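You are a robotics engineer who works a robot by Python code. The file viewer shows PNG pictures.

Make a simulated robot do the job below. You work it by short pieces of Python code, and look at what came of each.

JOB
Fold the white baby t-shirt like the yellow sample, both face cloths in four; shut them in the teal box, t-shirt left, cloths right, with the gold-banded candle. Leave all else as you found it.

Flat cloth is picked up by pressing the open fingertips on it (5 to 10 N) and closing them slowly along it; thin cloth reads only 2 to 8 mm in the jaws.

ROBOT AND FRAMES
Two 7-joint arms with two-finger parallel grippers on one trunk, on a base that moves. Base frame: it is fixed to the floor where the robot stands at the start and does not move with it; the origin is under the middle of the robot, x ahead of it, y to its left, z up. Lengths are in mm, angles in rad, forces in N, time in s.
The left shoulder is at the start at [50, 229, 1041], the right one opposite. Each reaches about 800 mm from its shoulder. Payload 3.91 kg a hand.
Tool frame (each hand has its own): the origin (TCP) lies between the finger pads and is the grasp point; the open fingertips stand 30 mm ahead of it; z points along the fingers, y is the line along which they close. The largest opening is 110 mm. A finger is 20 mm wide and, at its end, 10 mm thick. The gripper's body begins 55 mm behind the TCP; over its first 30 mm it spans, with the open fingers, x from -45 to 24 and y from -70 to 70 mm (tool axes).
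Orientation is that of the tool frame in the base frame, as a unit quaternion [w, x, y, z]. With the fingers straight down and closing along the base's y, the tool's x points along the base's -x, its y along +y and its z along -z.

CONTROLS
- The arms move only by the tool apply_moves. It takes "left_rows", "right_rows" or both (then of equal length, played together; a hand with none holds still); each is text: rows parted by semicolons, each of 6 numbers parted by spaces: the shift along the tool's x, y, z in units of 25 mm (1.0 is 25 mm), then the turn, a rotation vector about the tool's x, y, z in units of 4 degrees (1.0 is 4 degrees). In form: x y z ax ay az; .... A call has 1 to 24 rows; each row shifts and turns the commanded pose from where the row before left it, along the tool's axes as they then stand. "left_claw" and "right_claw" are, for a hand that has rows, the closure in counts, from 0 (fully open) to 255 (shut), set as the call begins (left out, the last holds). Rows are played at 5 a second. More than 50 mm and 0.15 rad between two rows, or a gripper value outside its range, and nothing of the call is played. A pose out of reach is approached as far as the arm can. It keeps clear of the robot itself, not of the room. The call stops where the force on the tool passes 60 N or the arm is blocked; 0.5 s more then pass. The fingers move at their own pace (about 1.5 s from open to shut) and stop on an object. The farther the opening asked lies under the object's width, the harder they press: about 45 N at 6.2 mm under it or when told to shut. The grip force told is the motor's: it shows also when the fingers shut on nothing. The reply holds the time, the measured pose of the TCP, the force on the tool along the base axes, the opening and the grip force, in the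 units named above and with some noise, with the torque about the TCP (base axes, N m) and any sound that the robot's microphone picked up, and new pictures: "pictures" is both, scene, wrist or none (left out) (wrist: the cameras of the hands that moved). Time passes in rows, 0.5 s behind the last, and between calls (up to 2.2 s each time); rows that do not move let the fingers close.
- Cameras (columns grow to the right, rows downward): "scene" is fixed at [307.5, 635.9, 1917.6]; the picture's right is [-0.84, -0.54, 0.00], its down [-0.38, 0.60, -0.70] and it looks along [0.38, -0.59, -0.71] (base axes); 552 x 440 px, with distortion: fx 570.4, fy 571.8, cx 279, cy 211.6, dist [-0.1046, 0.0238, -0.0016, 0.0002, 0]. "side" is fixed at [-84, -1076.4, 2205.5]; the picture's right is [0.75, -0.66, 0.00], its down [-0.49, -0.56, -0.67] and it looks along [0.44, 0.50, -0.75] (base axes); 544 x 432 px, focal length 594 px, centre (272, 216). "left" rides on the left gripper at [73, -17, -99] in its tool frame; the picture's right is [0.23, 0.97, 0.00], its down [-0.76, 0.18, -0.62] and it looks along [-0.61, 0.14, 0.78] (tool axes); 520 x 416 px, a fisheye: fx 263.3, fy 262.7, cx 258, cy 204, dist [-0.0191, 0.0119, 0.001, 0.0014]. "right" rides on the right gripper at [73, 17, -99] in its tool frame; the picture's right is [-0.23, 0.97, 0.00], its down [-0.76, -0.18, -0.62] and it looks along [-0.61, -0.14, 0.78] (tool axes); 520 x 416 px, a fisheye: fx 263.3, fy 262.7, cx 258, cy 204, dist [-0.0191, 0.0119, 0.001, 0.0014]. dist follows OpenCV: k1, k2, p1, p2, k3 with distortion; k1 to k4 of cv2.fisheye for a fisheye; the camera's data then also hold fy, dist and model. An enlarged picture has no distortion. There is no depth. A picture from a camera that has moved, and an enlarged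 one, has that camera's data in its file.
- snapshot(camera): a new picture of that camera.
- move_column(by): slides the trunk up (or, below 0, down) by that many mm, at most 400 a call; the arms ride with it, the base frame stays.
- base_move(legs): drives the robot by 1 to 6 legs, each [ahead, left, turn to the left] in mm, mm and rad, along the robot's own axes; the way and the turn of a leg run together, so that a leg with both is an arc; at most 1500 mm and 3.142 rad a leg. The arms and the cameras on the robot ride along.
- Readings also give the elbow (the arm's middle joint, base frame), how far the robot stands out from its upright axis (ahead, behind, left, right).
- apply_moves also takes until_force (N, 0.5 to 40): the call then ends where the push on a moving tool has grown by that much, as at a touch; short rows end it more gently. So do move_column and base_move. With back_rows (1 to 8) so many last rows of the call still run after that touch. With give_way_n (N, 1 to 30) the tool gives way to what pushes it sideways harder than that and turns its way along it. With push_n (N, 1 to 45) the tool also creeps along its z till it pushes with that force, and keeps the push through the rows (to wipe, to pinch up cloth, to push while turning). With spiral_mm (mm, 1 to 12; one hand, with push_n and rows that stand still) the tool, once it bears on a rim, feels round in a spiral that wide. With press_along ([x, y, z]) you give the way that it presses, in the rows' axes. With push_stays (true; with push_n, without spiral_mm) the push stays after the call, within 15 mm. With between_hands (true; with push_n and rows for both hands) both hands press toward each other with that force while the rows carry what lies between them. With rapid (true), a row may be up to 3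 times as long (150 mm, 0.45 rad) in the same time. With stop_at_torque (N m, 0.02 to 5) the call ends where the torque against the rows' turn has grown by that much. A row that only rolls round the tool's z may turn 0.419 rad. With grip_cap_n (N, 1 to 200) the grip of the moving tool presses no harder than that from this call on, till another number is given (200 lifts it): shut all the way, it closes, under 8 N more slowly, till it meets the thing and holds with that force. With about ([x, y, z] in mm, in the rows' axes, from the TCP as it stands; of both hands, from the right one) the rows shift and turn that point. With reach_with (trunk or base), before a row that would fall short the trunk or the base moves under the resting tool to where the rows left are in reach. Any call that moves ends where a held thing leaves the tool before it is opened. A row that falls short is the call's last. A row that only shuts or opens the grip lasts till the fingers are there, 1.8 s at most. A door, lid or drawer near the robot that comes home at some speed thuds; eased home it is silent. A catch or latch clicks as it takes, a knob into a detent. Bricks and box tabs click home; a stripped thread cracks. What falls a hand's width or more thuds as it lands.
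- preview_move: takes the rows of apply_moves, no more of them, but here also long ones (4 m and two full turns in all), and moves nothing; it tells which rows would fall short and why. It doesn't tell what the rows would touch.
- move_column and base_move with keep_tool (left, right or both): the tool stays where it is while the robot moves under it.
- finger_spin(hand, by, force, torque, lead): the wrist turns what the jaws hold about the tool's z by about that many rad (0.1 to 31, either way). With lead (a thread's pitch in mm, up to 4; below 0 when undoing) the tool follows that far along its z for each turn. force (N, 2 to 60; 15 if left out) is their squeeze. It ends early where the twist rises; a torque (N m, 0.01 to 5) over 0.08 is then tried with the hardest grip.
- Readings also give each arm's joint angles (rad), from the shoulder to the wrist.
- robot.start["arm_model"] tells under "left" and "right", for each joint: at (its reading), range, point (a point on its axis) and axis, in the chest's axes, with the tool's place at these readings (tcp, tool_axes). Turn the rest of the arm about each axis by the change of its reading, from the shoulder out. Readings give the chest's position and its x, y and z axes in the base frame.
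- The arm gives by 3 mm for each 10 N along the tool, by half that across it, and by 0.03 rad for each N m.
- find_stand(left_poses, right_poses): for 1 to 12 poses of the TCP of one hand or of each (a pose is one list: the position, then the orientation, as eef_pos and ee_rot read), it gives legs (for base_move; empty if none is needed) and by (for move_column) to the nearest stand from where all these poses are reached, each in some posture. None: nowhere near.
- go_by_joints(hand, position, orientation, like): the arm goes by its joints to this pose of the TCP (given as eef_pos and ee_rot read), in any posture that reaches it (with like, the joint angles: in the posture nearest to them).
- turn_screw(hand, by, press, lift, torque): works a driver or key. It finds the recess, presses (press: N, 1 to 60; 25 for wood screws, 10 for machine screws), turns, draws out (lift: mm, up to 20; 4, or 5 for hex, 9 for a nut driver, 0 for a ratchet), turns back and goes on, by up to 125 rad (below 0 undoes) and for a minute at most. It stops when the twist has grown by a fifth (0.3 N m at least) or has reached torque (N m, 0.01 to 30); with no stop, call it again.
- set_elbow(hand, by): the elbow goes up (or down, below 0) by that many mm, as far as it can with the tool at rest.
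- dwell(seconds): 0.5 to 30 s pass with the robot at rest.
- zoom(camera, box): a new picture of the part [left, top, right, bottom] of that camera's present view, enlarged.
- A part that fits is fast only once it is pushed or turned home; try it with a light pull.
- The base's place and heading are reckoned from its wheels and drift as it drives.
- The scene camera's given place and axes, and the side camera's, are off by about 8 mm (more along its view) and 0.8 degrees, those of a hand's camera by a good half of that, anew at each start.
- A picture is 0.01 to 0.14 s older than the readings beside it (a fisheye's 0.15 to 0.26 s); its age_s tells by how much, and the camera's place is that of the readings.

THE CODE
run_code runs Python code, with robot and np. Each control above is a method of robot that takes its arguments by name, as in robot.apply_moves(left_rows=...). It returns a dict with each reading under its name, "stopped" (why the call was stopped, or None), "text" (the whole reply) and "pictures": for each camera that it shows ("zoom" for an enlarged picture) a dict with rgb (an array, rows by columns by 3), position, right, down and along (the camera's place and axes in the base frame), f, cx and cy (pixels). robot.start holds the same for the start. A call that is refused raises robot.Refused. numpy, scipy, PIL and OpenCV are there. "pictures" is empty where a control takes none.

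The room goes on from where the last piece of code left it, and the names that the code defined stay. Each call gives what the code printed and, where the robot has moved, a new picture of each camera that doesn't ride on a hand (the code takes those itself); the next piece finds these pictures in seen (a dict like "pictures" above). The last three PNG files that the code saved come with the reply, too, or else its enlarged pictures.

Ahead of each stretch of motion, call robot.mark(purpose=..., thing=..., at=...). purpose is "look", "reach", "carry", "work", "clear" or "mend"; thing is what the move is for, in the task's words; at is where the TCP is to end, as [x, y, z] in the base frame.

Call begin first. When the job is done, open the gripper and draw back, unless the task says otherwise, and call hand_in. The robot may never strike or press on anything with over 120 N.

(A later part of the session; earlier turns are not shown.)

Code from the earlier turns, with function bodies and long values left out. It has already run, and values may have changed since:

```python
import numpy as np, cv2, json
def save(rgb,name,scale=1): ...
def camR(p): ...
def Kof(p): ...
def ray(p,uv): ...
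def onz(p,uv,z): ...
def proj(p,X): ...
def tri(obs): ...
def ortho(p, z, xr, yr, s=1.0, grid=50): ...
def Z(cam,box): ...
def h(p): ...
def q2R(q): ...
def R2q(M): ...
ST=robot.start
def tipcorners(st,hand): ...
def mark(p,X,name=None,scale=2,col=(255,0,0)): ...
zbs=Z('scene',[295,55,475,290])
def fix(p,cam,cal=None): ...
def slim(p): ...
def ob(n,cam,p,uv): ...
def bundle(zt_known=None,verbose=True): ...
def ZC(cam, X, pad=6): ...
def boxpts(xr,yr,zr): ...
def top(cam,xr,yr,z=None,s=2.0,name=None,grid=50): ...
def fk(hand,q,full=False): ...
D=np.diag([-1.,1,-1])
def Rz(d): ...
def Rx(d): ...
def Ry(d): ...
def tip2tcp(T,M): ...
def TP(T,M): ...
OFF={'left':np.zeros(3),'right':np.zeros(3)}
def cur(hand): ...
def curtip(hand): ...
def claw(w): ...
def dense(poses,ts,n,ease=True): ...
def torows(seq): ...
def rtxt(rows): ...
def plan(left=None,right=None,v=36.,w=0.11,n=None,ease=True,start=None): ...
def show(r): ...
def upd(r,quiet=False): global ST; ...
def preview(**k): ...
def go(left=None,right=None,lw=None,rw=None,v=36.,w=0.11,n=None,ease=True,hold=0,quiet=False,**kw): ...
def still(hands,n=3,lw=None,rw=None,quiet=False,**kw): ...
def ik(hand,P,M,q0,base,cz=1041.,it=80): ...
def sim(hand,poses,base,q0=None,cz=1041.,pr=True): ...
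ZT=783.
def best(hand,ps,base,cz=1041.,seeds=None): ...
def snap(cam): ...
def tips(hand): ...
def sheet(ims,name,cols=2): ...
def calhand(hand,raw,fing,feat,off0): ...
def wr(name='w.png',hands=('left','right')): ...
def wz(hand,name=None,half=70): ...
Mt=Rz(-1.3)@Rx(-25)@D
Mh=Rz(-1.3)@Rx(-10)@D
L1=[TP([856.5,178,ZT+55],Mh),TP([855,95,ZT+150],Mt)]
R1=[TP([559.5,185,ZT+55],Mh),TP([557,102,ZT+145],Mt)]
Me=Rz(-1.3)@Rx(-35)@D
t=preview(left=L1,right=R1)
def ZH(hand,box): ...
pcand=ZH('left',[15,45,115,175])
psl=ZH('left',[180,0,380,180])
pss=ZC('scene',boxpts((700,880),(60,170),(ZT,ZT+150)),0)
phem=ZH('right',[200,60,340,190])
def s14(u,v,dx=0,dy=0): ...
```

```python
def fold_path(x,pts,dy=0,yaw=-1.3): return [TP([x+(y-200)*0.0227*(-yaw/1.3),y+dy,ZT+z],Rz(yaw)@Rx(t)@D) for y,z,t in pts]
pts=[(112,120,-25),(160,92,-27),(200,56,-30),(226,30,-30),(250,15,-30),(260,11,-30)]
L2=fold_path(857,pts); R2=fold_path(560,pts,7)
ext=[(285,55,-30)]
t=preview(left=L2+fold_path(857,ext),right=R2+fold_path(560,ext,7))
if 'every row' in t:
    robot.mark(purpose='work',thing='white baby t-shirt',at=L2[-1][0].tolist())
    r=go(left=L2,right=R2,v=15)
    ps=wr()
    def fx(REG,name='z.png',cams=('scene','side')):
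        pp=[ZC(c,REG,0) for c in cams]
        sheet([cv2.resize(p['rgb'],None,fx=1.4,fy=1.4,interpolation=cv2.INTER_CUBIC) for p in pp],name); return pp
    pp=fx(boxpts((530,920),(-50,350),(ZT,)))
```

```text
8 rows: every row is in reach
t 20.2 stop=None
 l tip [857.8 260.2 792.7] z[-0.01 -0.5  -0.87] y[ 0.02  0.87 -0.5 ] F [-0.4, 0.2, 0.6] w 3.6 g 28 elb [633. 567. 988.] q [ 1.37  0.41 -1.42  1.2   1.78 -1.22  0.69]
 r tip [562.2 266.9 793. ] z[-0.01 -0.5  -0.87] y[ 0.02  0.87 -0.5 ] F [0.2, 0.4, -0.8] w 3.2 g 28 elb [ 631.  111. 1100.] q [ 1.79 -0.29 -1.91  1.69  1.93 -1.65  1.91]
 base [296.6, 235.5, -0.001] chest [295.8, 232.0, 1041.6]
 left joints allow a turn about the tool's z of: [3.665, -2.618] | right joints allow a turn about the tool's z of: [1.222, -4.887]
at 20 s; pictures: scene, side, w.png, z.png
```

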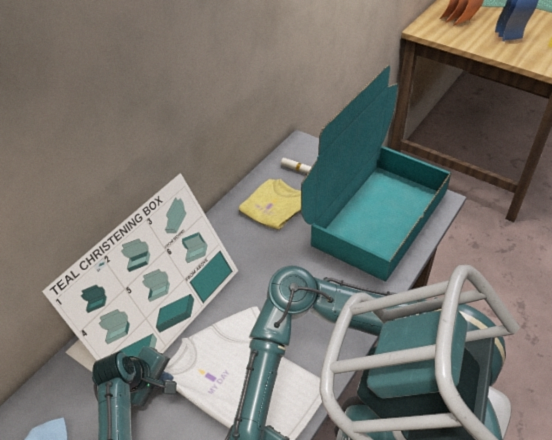

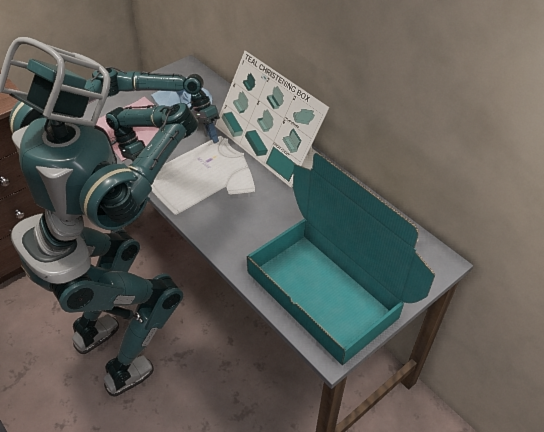

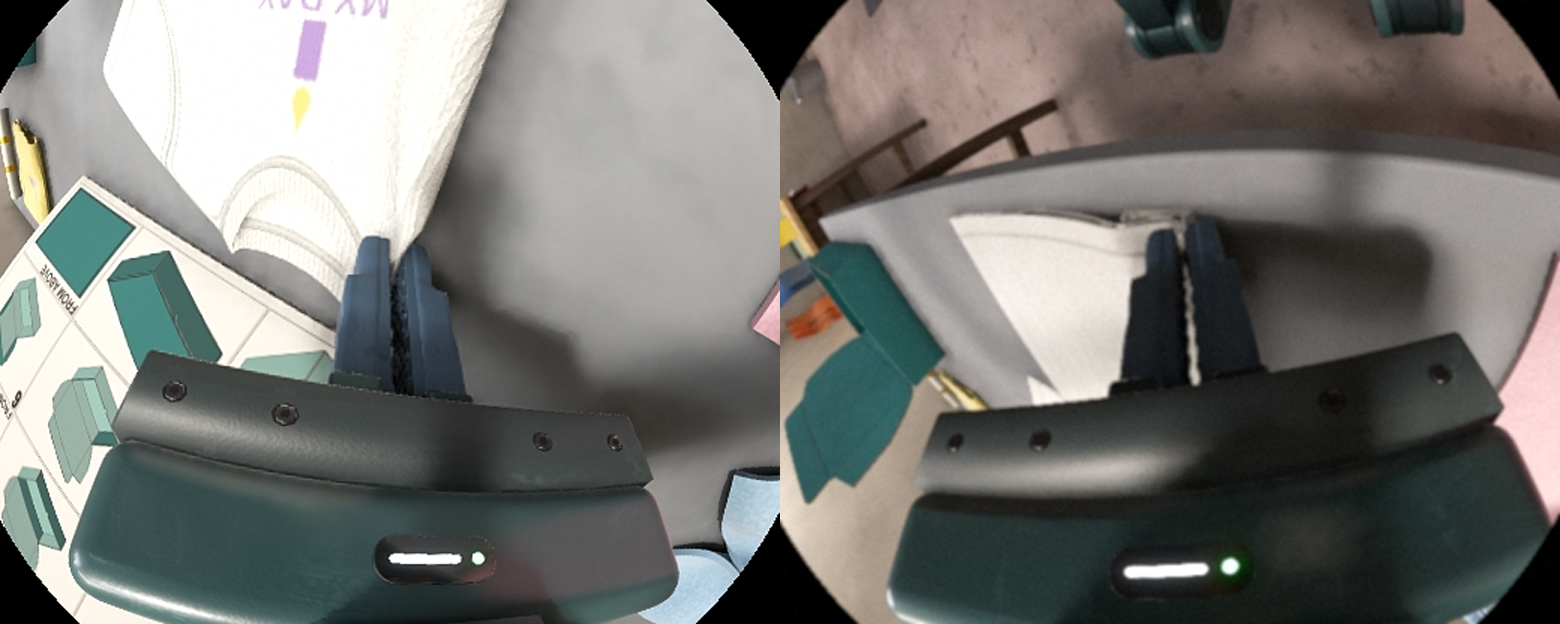

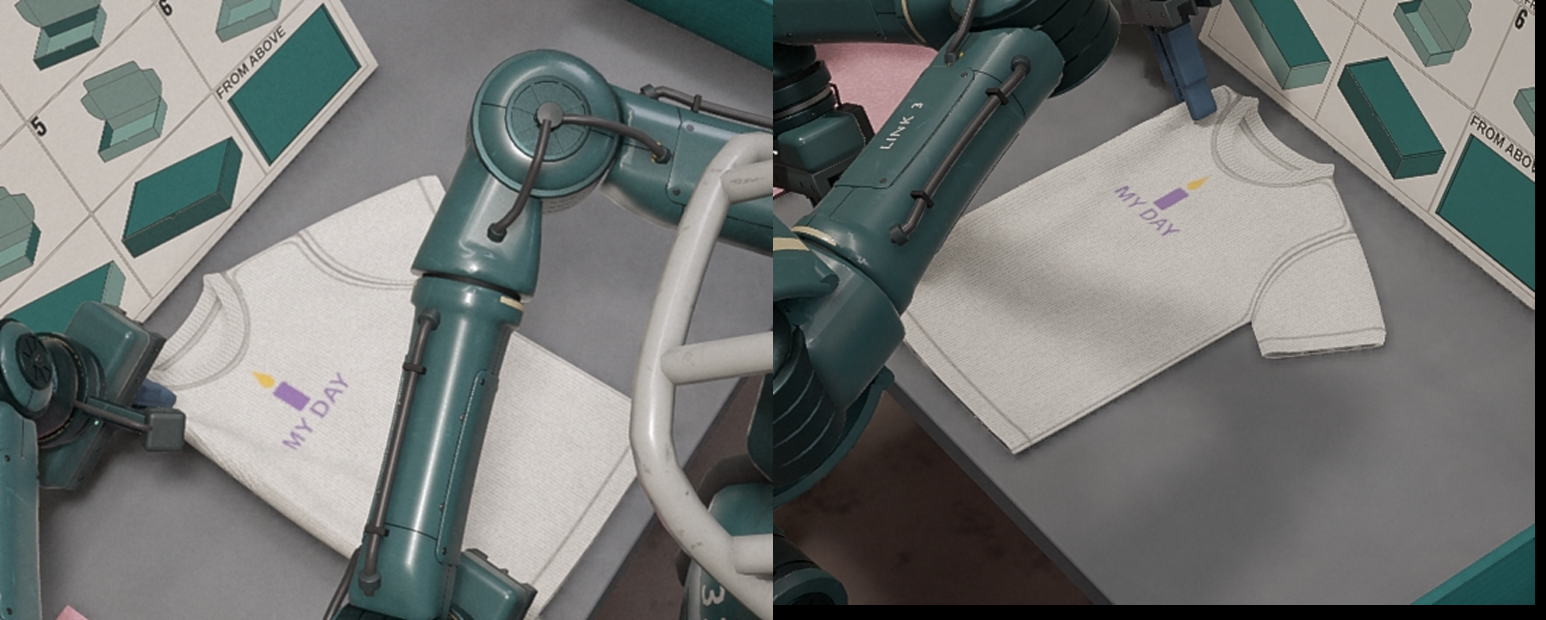

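```python
robot.mark(purpose='clear',thing='white baby t-shirt',at=[859,290,ZT+105])
a=[(262,14,-30),(268,22,-30),(279,38,-27)]
r=go(left=fold_path(857,a),right=fold_path(560,a,7),lw=16,rw=16,n=4,quiet=True)
b=[(288,80,0)]
r=go(left=fold_path(857,b),right=fold_path(560,b,7),lw=44,rw=44)
robot.mark(purpose='reach',thing='white baby t-shirt',at=[862,128,ZT+110])
r=upd(robot.base_move(legs=[[6,-160,0]]))
ps=wr(); pp=fx(boxpts((530,920),(-50,350),(ZT,)))
```

```text
t 23.1 stop=None
 l tip [859.3 288.2 863. ] z[-0.   -0.01 -1.  ] y[ 0.02  1.   -0.01] F [-0.4, 0.2, 0.4] w 43.6 g 0 elb [ 652.  506. 1070.] q [ 1.66  0.21 -1.6   1.08  1.66 -1.61  0.85]
 r tip [561.6 295.1 863.1] z[ 0.01  0.   -1.  ] y[0.03 1.   0.  ] F [-0.2, 0.3, -0.3] w 44.4 g 0 elb [ 642.   12. 1134.] q [ 1.88  0.04 -1.66  2.01  1.82 -1.37  1.97]
 base [296.6, 235.6, -0.001] chest [295.6, 232.3, 1041.2]
 left joints allow a turn about the tool's z of: [3.84, -2.094] | right joints allow a turn about the tool's z of: [1.745, -4.887]
t 25.1 stop=None
 l tip [864.6 129.  862.6] z[-0.01  0.   -1.  ] y[ 0.02  1.   -0.  ] F [-0.1, 0.6, 0.1] w 43.6 g 0 elb [ 657.  345. 1070.] q [ 1.66  0.2  -1.6   1.07  1.66 -1.61  0.85]
 r tip [567.5 135.4 862.9] z[ 0.  0. -1.] y[0.02 1.   0.  ] F [0.0, 0.2, -0.2] w 44.4 g 0 elb [ 648. -147. 1134.] q [ 1.88  0.04 -1.66  2.01  1.82 -1.38  1.97]
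 base [299.4, 72.8, 0.005] chest [301.5, 72.4, 1041.6]
at 25 s; pictures: scene, side, w.png, z.png
```

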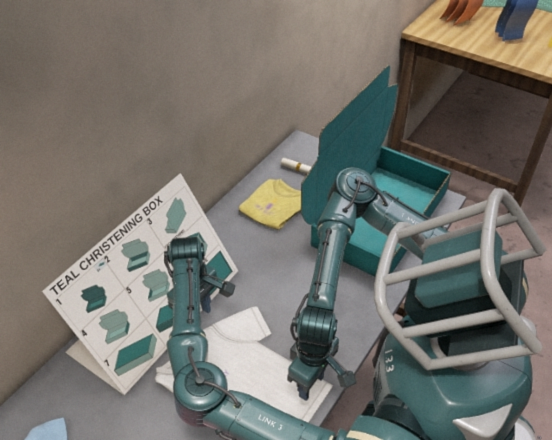

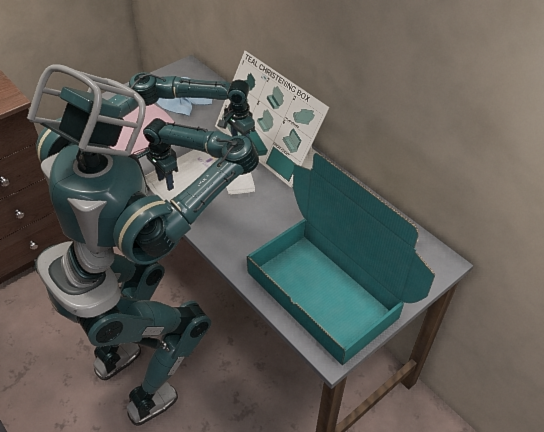

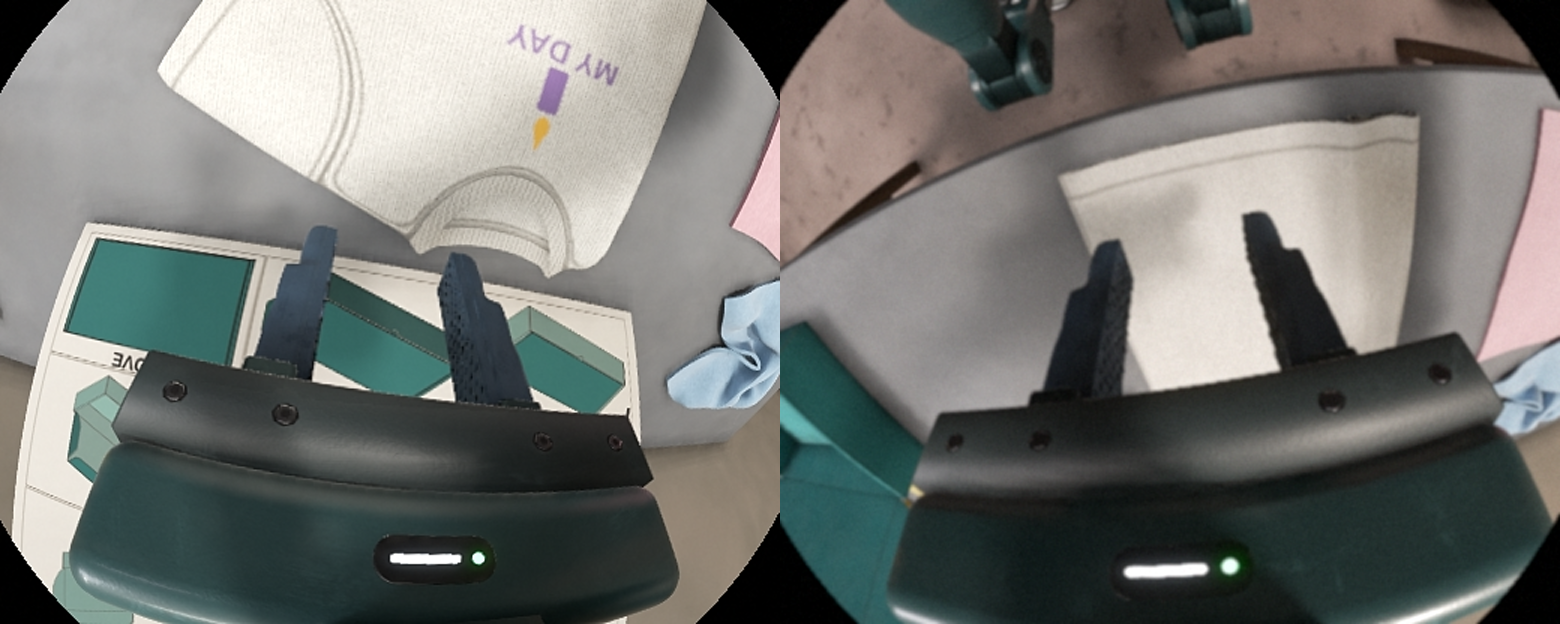

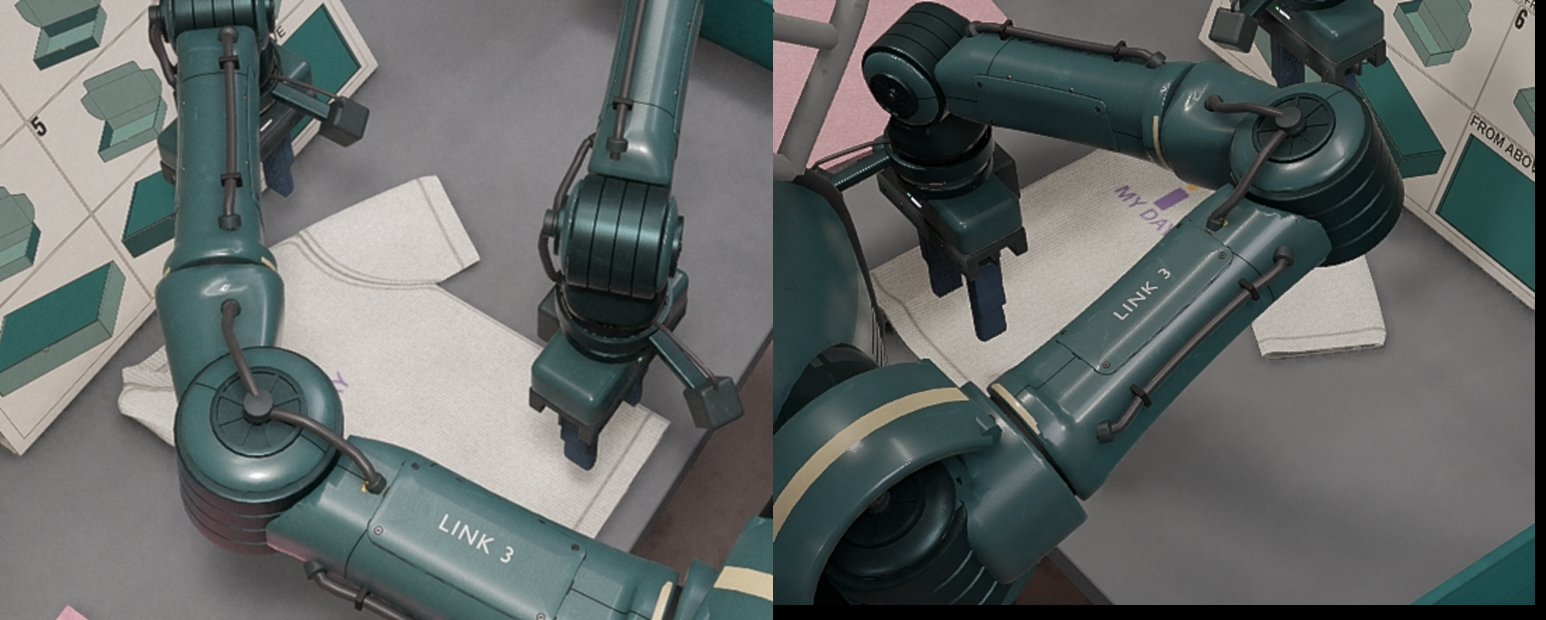

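```python
a=ortho(ps['left'],ZT+4,(520,940),(-120,360),1.6); b=ortho(ps['right'],ZT+4,(520,940),(-120,360),1.6)
sheet([a,b],'a.png')
a=ortho(pp[0],ZT+4,(520,940),(-120,360),1.6); b=ortho(pp[1],ZT+4,(520,940),(-120,360),1.6)
sheet([a,b],'b.png')
```

```text
at 25 s; pictures: a.png, b.png
```

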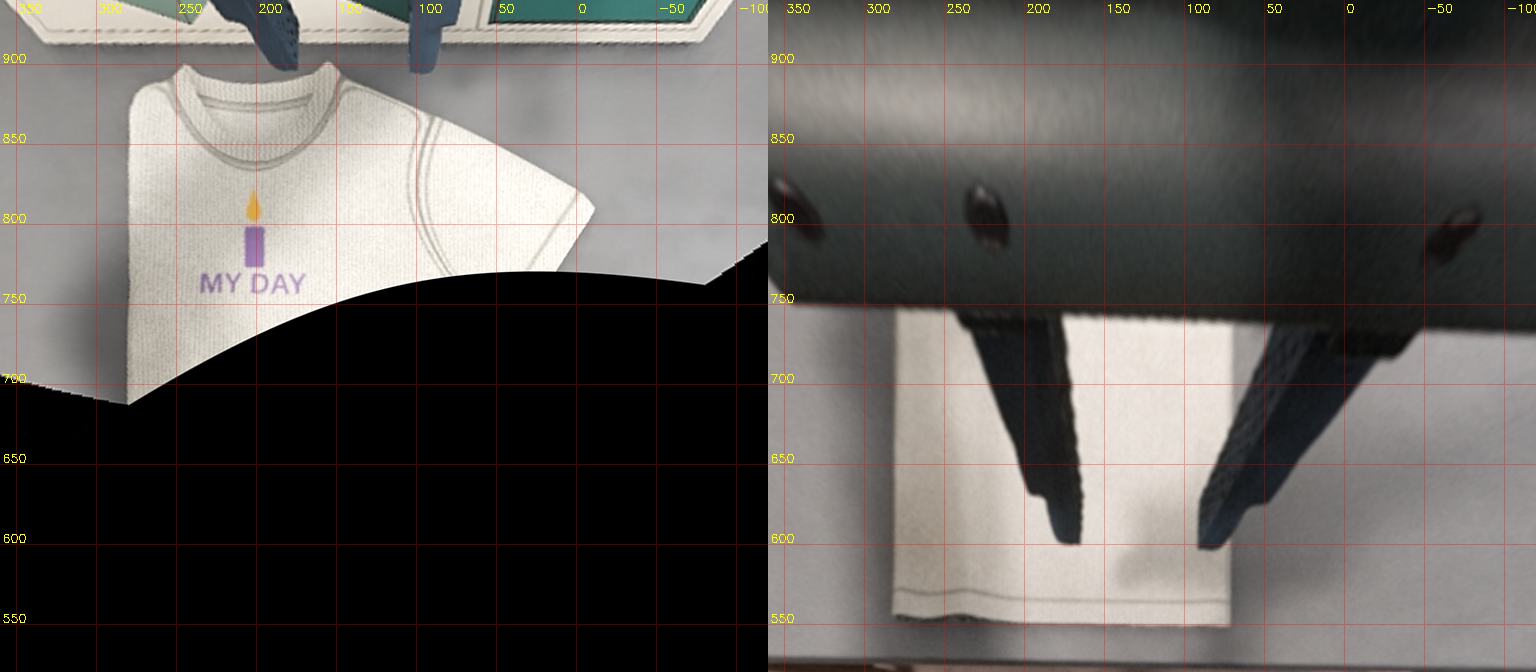

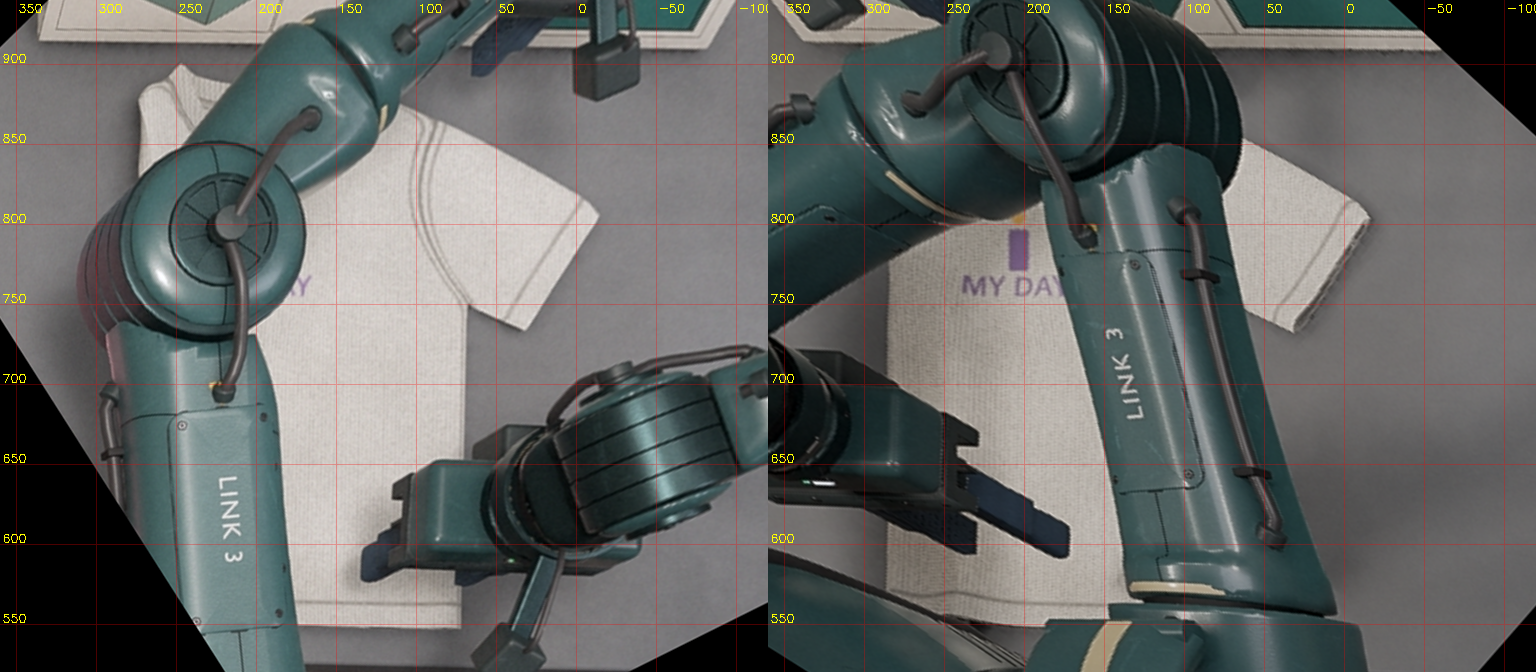

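```python
yaw=-0.8
def fp2(x,pts,dy=0): return [TP([x+(y-130)*0.014,y+dy,ZT+z],Rz(yaw)@Rx(t)@D) for y,z,t in pts]
up=[(162,48,8),(205,104,18),(280,134,25)]; upn=[(162,44,8),(205,96,18),(276,116,25)]
dn=[(240,108,27),(190,68,30),(168,32,30),(152,11,30),(130,40,28)]
t=preview(left=fp2(859,[(130,2,0),(150,2,0)]+up+dn),right=fp2(562,[(130,2,0),(150,2,0)]+upn+dn,4))
def shiftrows(hand,d,n):
    M=cur(hand)[1]; return np.tile(np.r_[M.T@np.array(d,float)/n/25,0,0,0],(n,1))
def pinch(hands,shift=None,f=8,cap=30,n1=4):
    still(hands,n=n1,push_n=f,quiet=True)
    print('touch',[(np.round(curtip(hd),1).tolist(),ST[hd+'_wrist_force']) for hd in hands])
    a={}
    for hd in hands:
        d=(shift.get(hd,[0,0,0]) if isinstance(shift,dict) else shift) if shift is not None else [0,0,0]
        a[hd+'_rows']=rtxt(np.r_[shiftrows(hd,d,4),np.zeros((2,6))]); a[hd+'_claw']=255
    return upd(robot.apply_moves(push_n=f,grip_cap_n=cap,**a))
if 'every row' in t:
    robot.mark(purpose='reach',thing='white baby t-shirt',at=[859,130,ZT+31])
    r=go(left=fp2(859,[(130,8,0)]),right=fp2(562,[(130,10,0)],4),v=22,quiet=True)
    robot.mark(purpose='work',thing='white baby t-shirt',at=[859,149,ZT+31])
    r=pinch(['left','right'],[0,19,0])
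    ps=wr(); sheet([cv2.resize(wz(hd)['rgb'],None,fx=1.5,fy=1.5) for hd in('left','right')],'z.png')
```

```text
17 rows: every row is in reach
touch [([858.9, 129.8, 783.6], [-0.6, 1.8, 7.7]), ([561.5, 133.0, 785.0], [0.7, -1.0, 8.0])]
t 29.5 stop=None
 l tip [859.4 147.6 783.7] z[ 0.01 -0.   -1.  ] y[ 0.02  1.   -0.  ] F [-1.0, -0.5, 7.7] w 4.0 g 19 elb [ 654.  368. 1027.] q [ 1.53  0.28 -1.62  1.16  1.56 -1.49  0.87]
 r tip [561.5 153.1 784.8] z[ 0.01 -0.   -1.  ] y[0.02 1.   0.  ] F [0.2, -0.8, 7.7] w 3.6 g 45 elb [ 656. -116. 1088.] q [ 1.74 -0.07 -1.81  1.96  1.63 -1.28  2.02]
 base [299.4, 72.5, 0.005] chest [300.7, 71.6, 1041.5]
 left joints allow a turn about the tool's z of: [3.84, -2.094] | right joints allow a turn about the tool's z of: [1.222, -4.887]
at 30 s; pictures: scene, side, w.png, z.png
```

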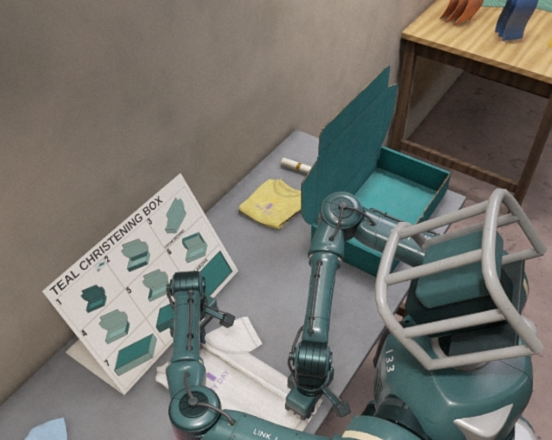

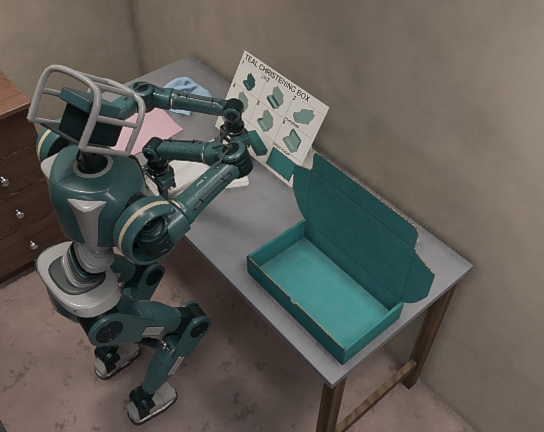

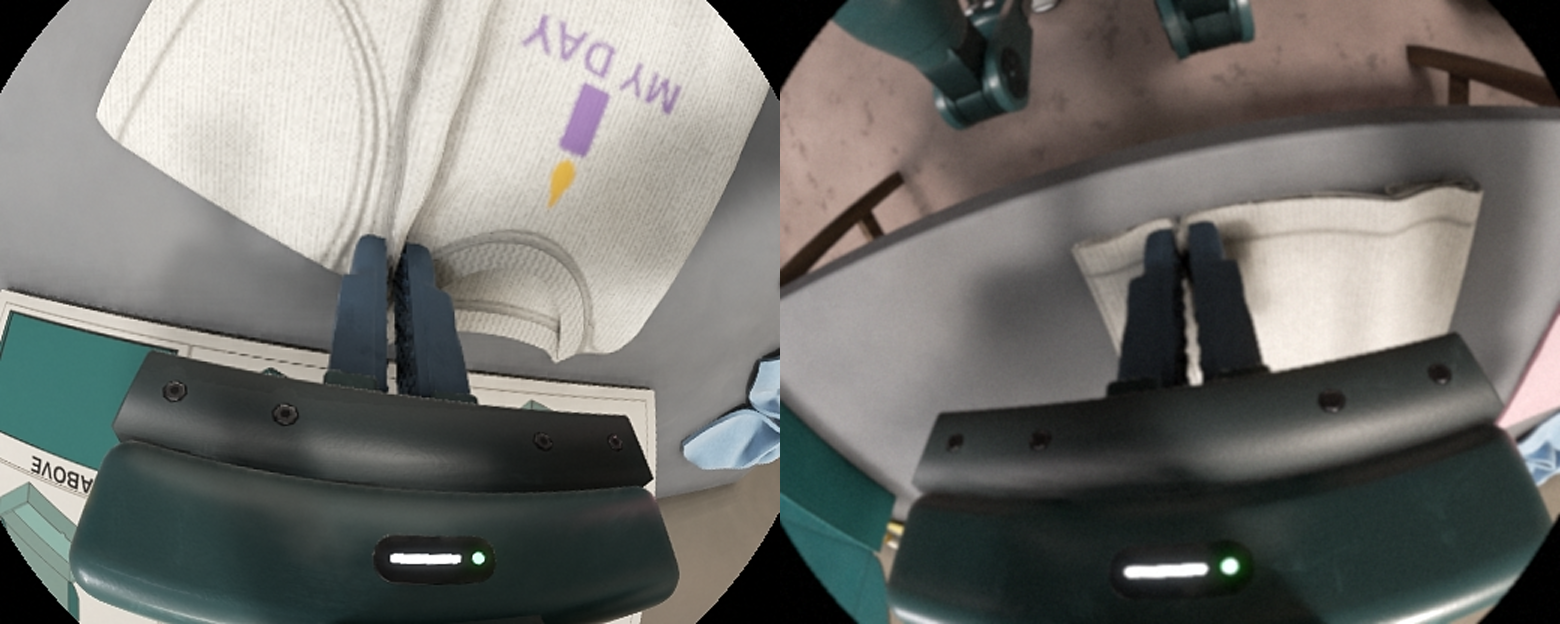

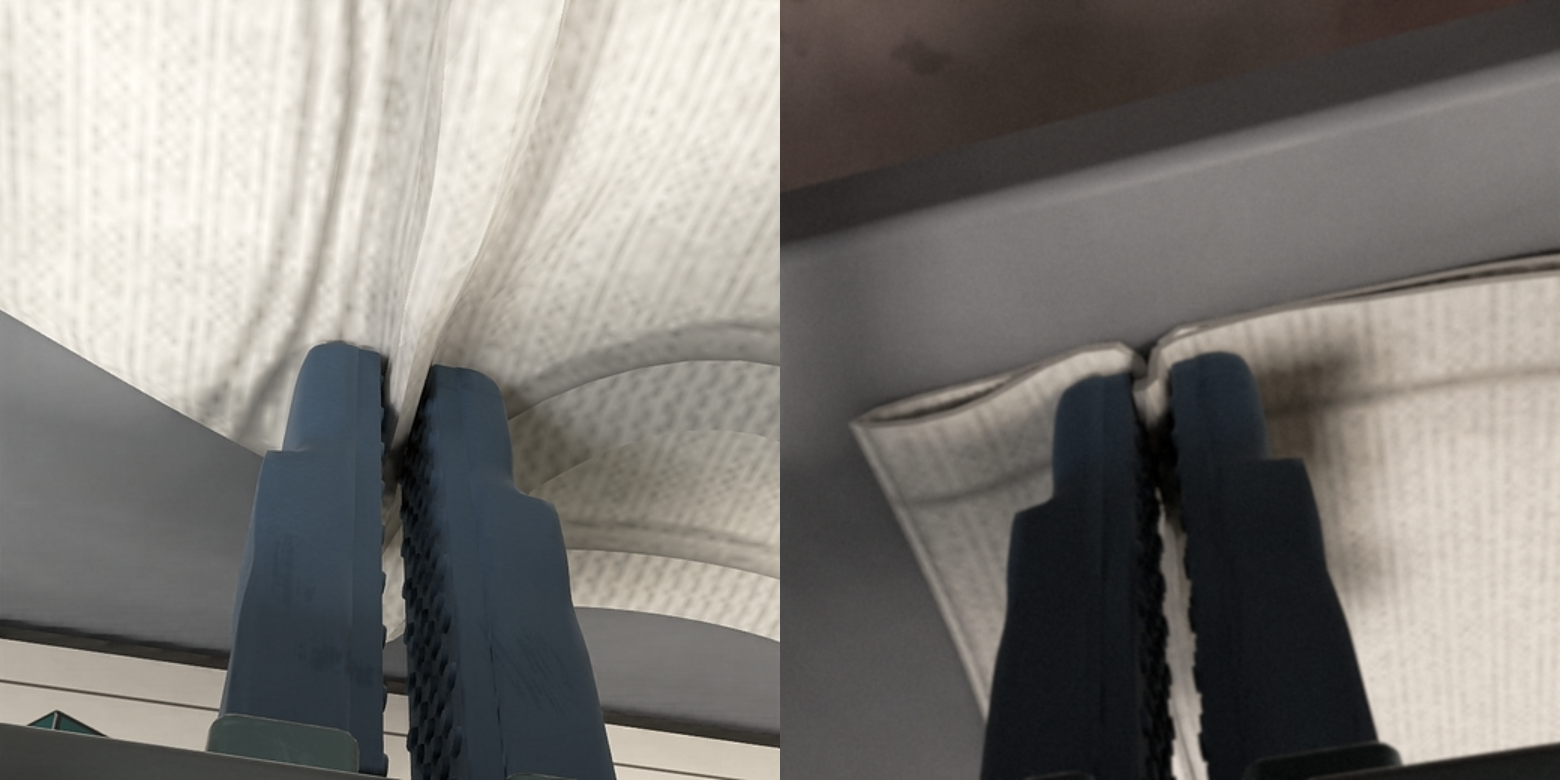

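```python
up=[(160,40,8),(205,98,18),(278,130,25)]; upn=[(160,38,8),(205,92,18),(276,116,25)]
robot.mark(purpose='work',thing='white baby t-shirt',at=fp2(859,up)[-1][0].tolist())
r=go(left=fp2(859,up),right=fp2(562,upn,4),v=18)
ps=wr(); pp=fx(boxpts((530,920),(100,330),(ZT,ZT+130)))
psl=ZH('left',[160,0,360,180]); phem=ZH('right',[200,60,340,190]); sheet([cv2.resize(p['rgb'],None,fx=1.4,fy=1.4,interpolation=cv2.INTER_CUBIC) for p in(psl,phem)],'b.png')
```

```text
t 32.1 stop=None
 l tip [860.8 279.5 908.8] z[ 0.    0.42 -0.91] y[0.01 0.91 0.42] F [-0.2, -0.5, -0.3] w 3.6 g 28 elb [ 639.  390. 1115.] q [ 1.84  0.35 -1.81  1.19  1.55 -1.84  0.76]
 r tip [564.6 279.4 896.3] z[ 0.    0.42 -0.91] y[0.01 0.91 0.42] F [0.0, -0.3, 0.6] w 3.6 g 28 elb [ 651.  -99. 1103.] q [ 1.78 -0.12 -1.54  1.83  1.6  -1.12  2.  ]
 base [299.4, 72.5, 0.005] chest [301.4, 71.8, 1040.8]
 left joints allow a turn about the tool's z of: [3.665, -2.269] | right joints allow a turn about the tool's z of: [1.047, -4.887]
at 33 s; pictures: scene, side, w.png, z.png, b.png
```

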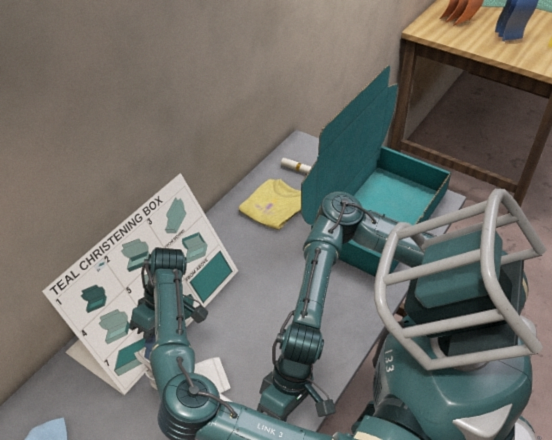

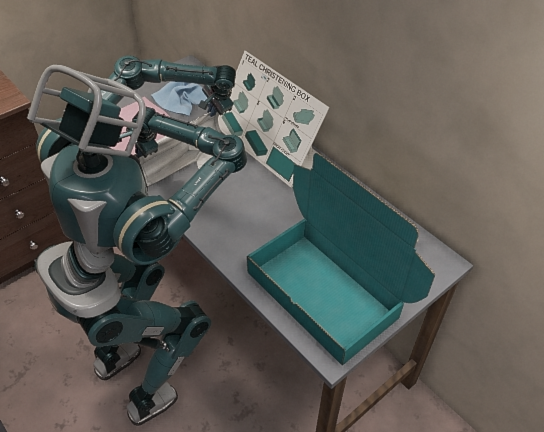

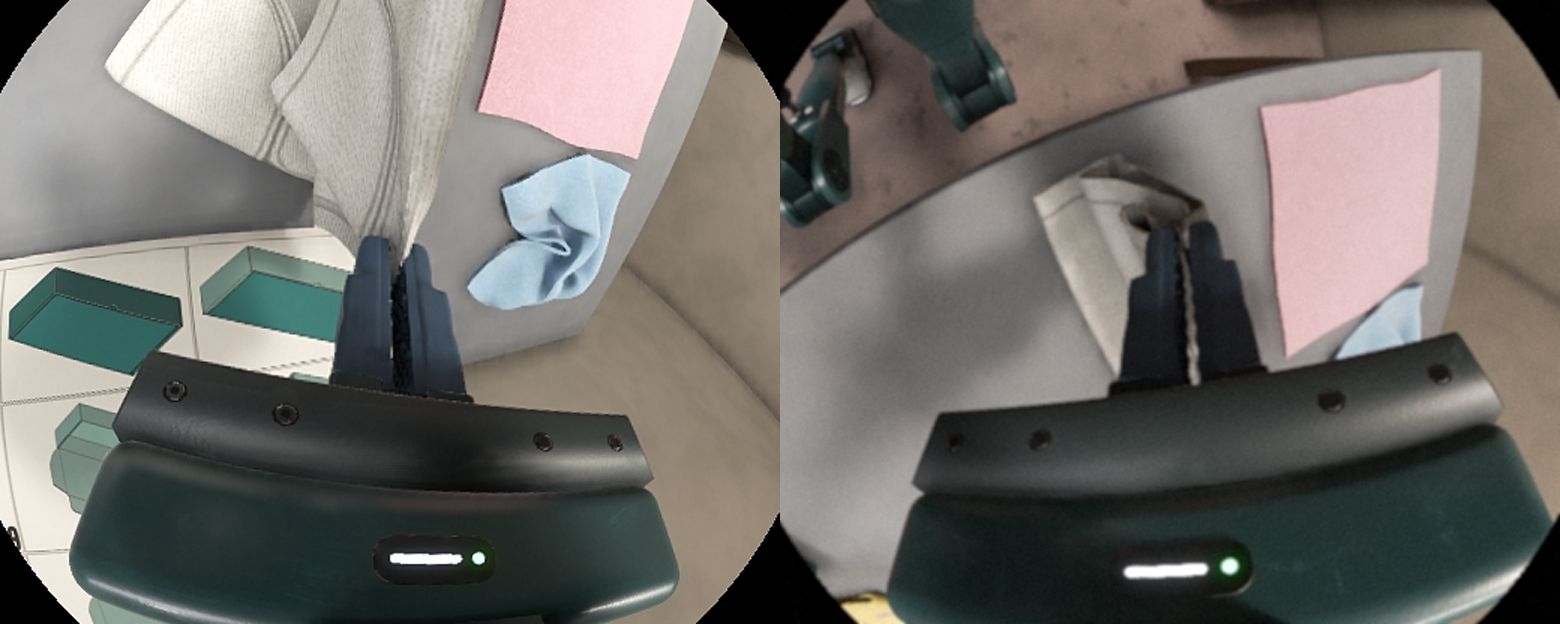

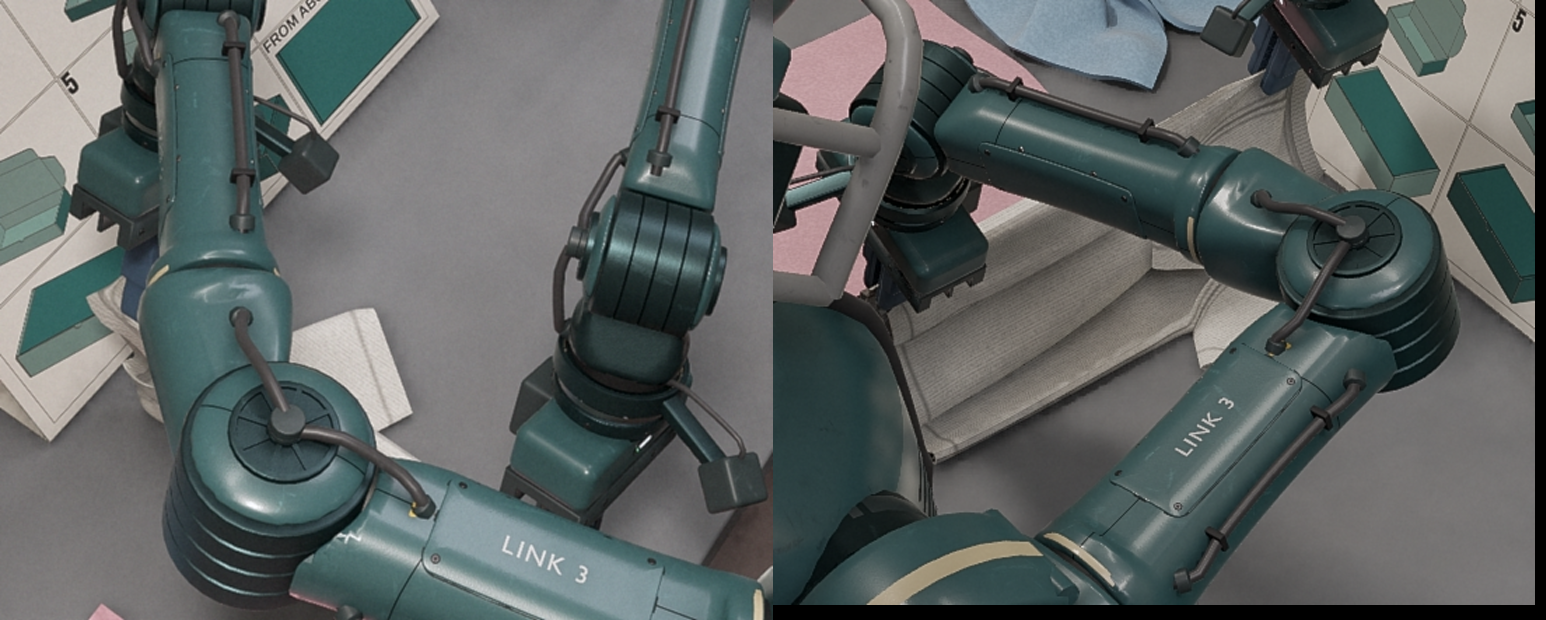

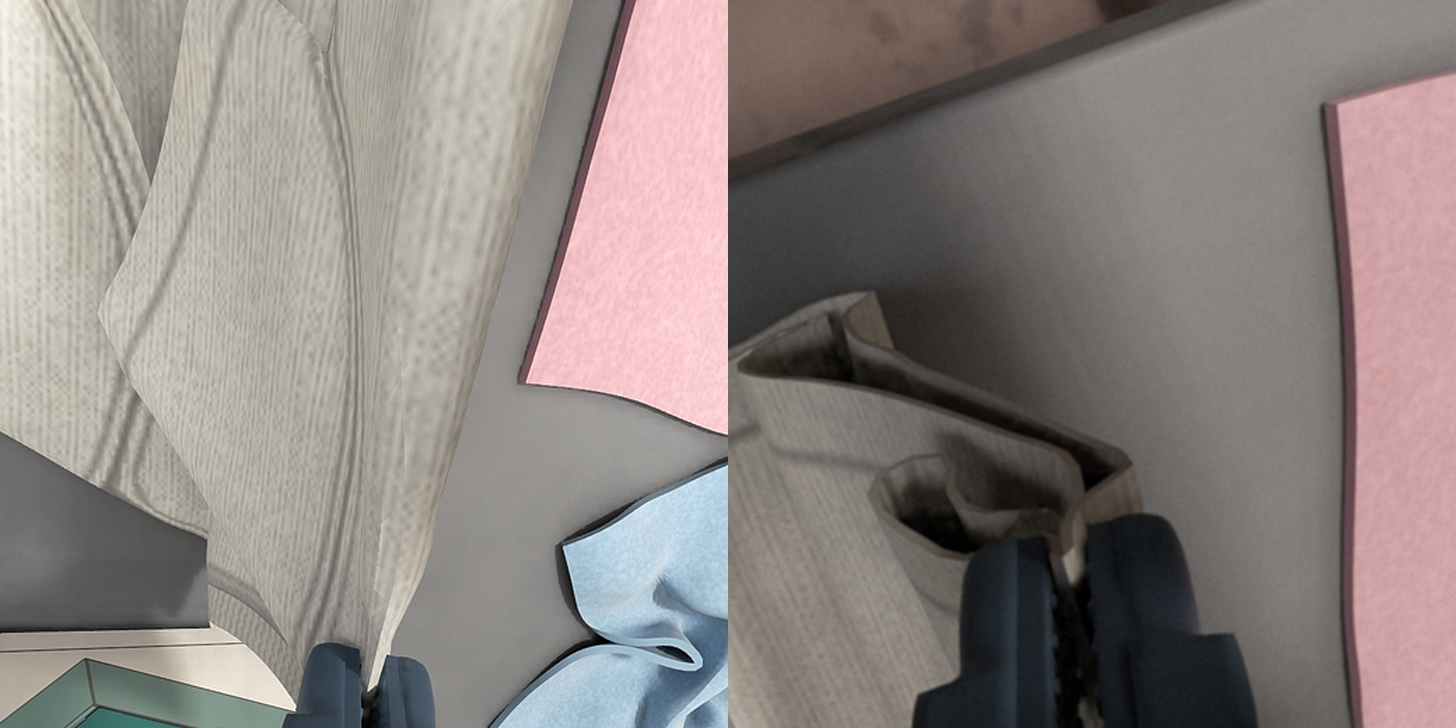

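```python
print(psl['position'])
for z in (5,15,30,45): print(z,np.round(onz(psl,s14(100,315),ZT+z)),np.round(onz(psl,s14(322,50),ZT+z+40)))
print('first sleeve tip',onz(ps['left'],((105.5)/1.5,68/1.5),ZT+4))
pblue1=ZH('left',[290,85,440,225]); save(pblue1['rgb'],'a.png',1.6)
p2=ZH('left',[50,0,330,170]); save(p2['rgb'],'b.png',1.8)
```

```text
[ 782.94382226  207.07580127 1019.44510622]
5 [818. 246. 788.] [758. 283. 828.]
15 [816. 244. 798.] [759. 279. 838.]
30 [814. 241. 813.] [761. 273. 853.]
45 [812. 239. 828.] [763. 267. 868.]
first sleeve tip [803.58502294 155.32720534 787.        ]
at 33 s; pictures: a.png, b.png
```

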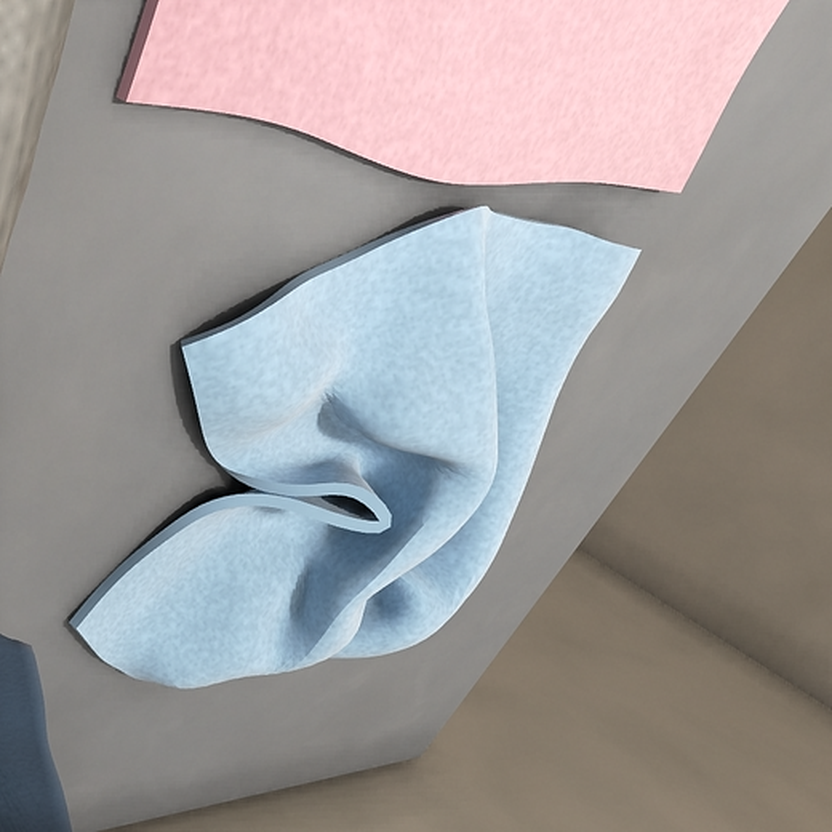

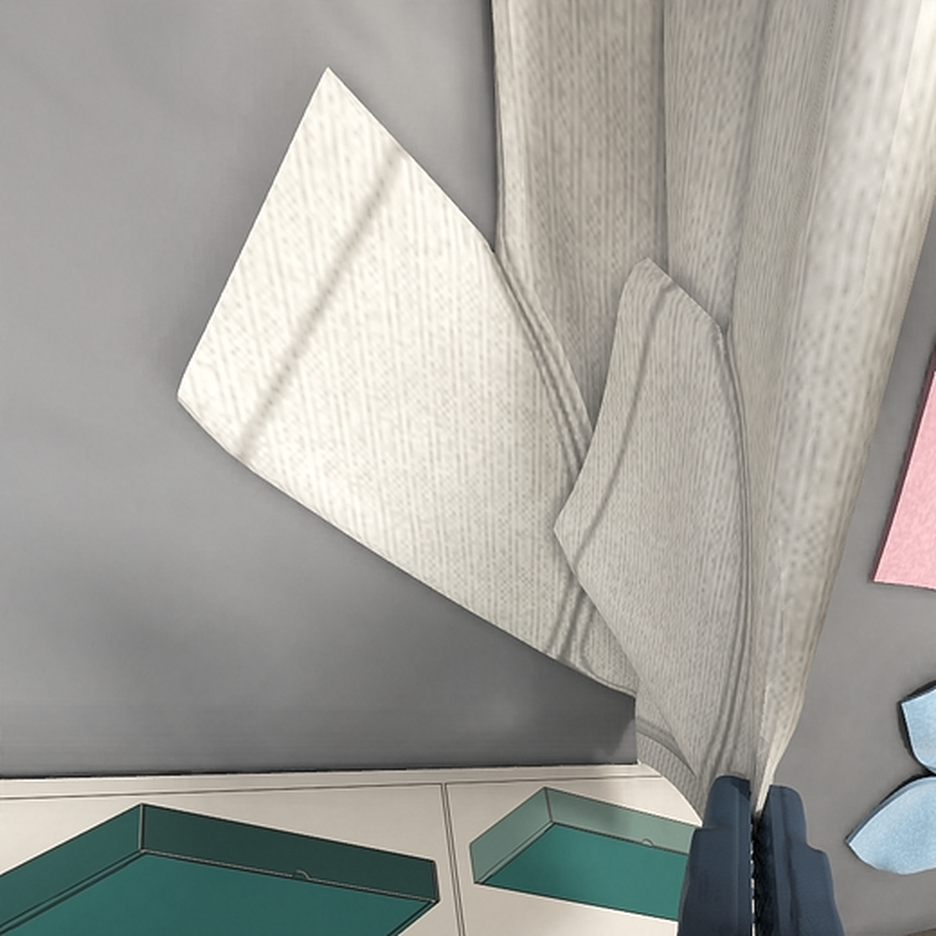

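```python
print('hem flap corner',onz(ps['right'],((1033-780+.5)/1.5,197/1.5),ZT+4),'side',onz(pp[1],s14(935,460,773),ZT+3),'armpit',onz(p2,(494/1.8,250/1.8),ZT+4),'sleeve corners',onz(p2,(327/1.8,68/1.8),ZT+4),onz(p2,(178/1.8,395/1.8),ZT+4))
```

```text
hem flap corner [555.92144163 236.26630604 787.        ] side [554.2920841  238.97795957 786.        ] armpit [753.45795384 230.22621046 787.        ] sleeve corners [735.01481028 197.17027335 787.        ] [801.91647495 150.79920442 787.        ]
at 33 s; pictures: none, as the robot has not moved
```

```python
dn=[(243,108,27),(214,68,30),(195,37,32),(176,19,32),(158,11,32)]
t=preview(left=fp2(859.5,dn),right=fp2(562.5,dn,7))
if 'every row' in t:
    robot.mark(purpose='work',thing='white baby t-shirt',at=fp2(859.5,dn)[-1][0].tolist())
    r=go(left=fp2(859.5,dn),right=fp2(562.5,dn,7),v=14)
    ps=wr(); pp=fx(boxpts((530,920),(100,330),(ZT,)))
    sheet([cv2.resize(wz(hd,half=90)['rgb'],None,fx=1.5,fy=1.5) for hd in('left','right')],'b.png')
```

```text
5 rows: every row is in reach
t 35.9 stop=None
 l tip [859.9 158.5 793.6] z[ 0.    0.53 -0.85] y[0.01 0.85 0.53] F [-0.3, 0.8, -0.2] w 3.6 g 27 elb [ 658.  256. 1043.] q [ 1.6  -0.09 -1.91  0.83  1.47 -1.78  0.87]
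 r tip [562.  165.  794.2] z[ 0.    0.53 -0.85] y[0.01 0.85 0.53] F [0.3, 0.0, 1.4] w 3.6 g 28 elb [ 654. -229. 1039.] q [ 1.58  0.3  -1.82  2.26  1.14 -0.87  2.13]
 base [299.4, 72.5, 0.005] chest [301.4, 71.9, 1040.6]
 left joints allow a turn about the tool's z of: [3.84, -2.094] | right joints allow a turn about the tool's z of: [1.745, -6.283]
at 36 s; pictures: scene, side, w.png, z.png, b.png
```

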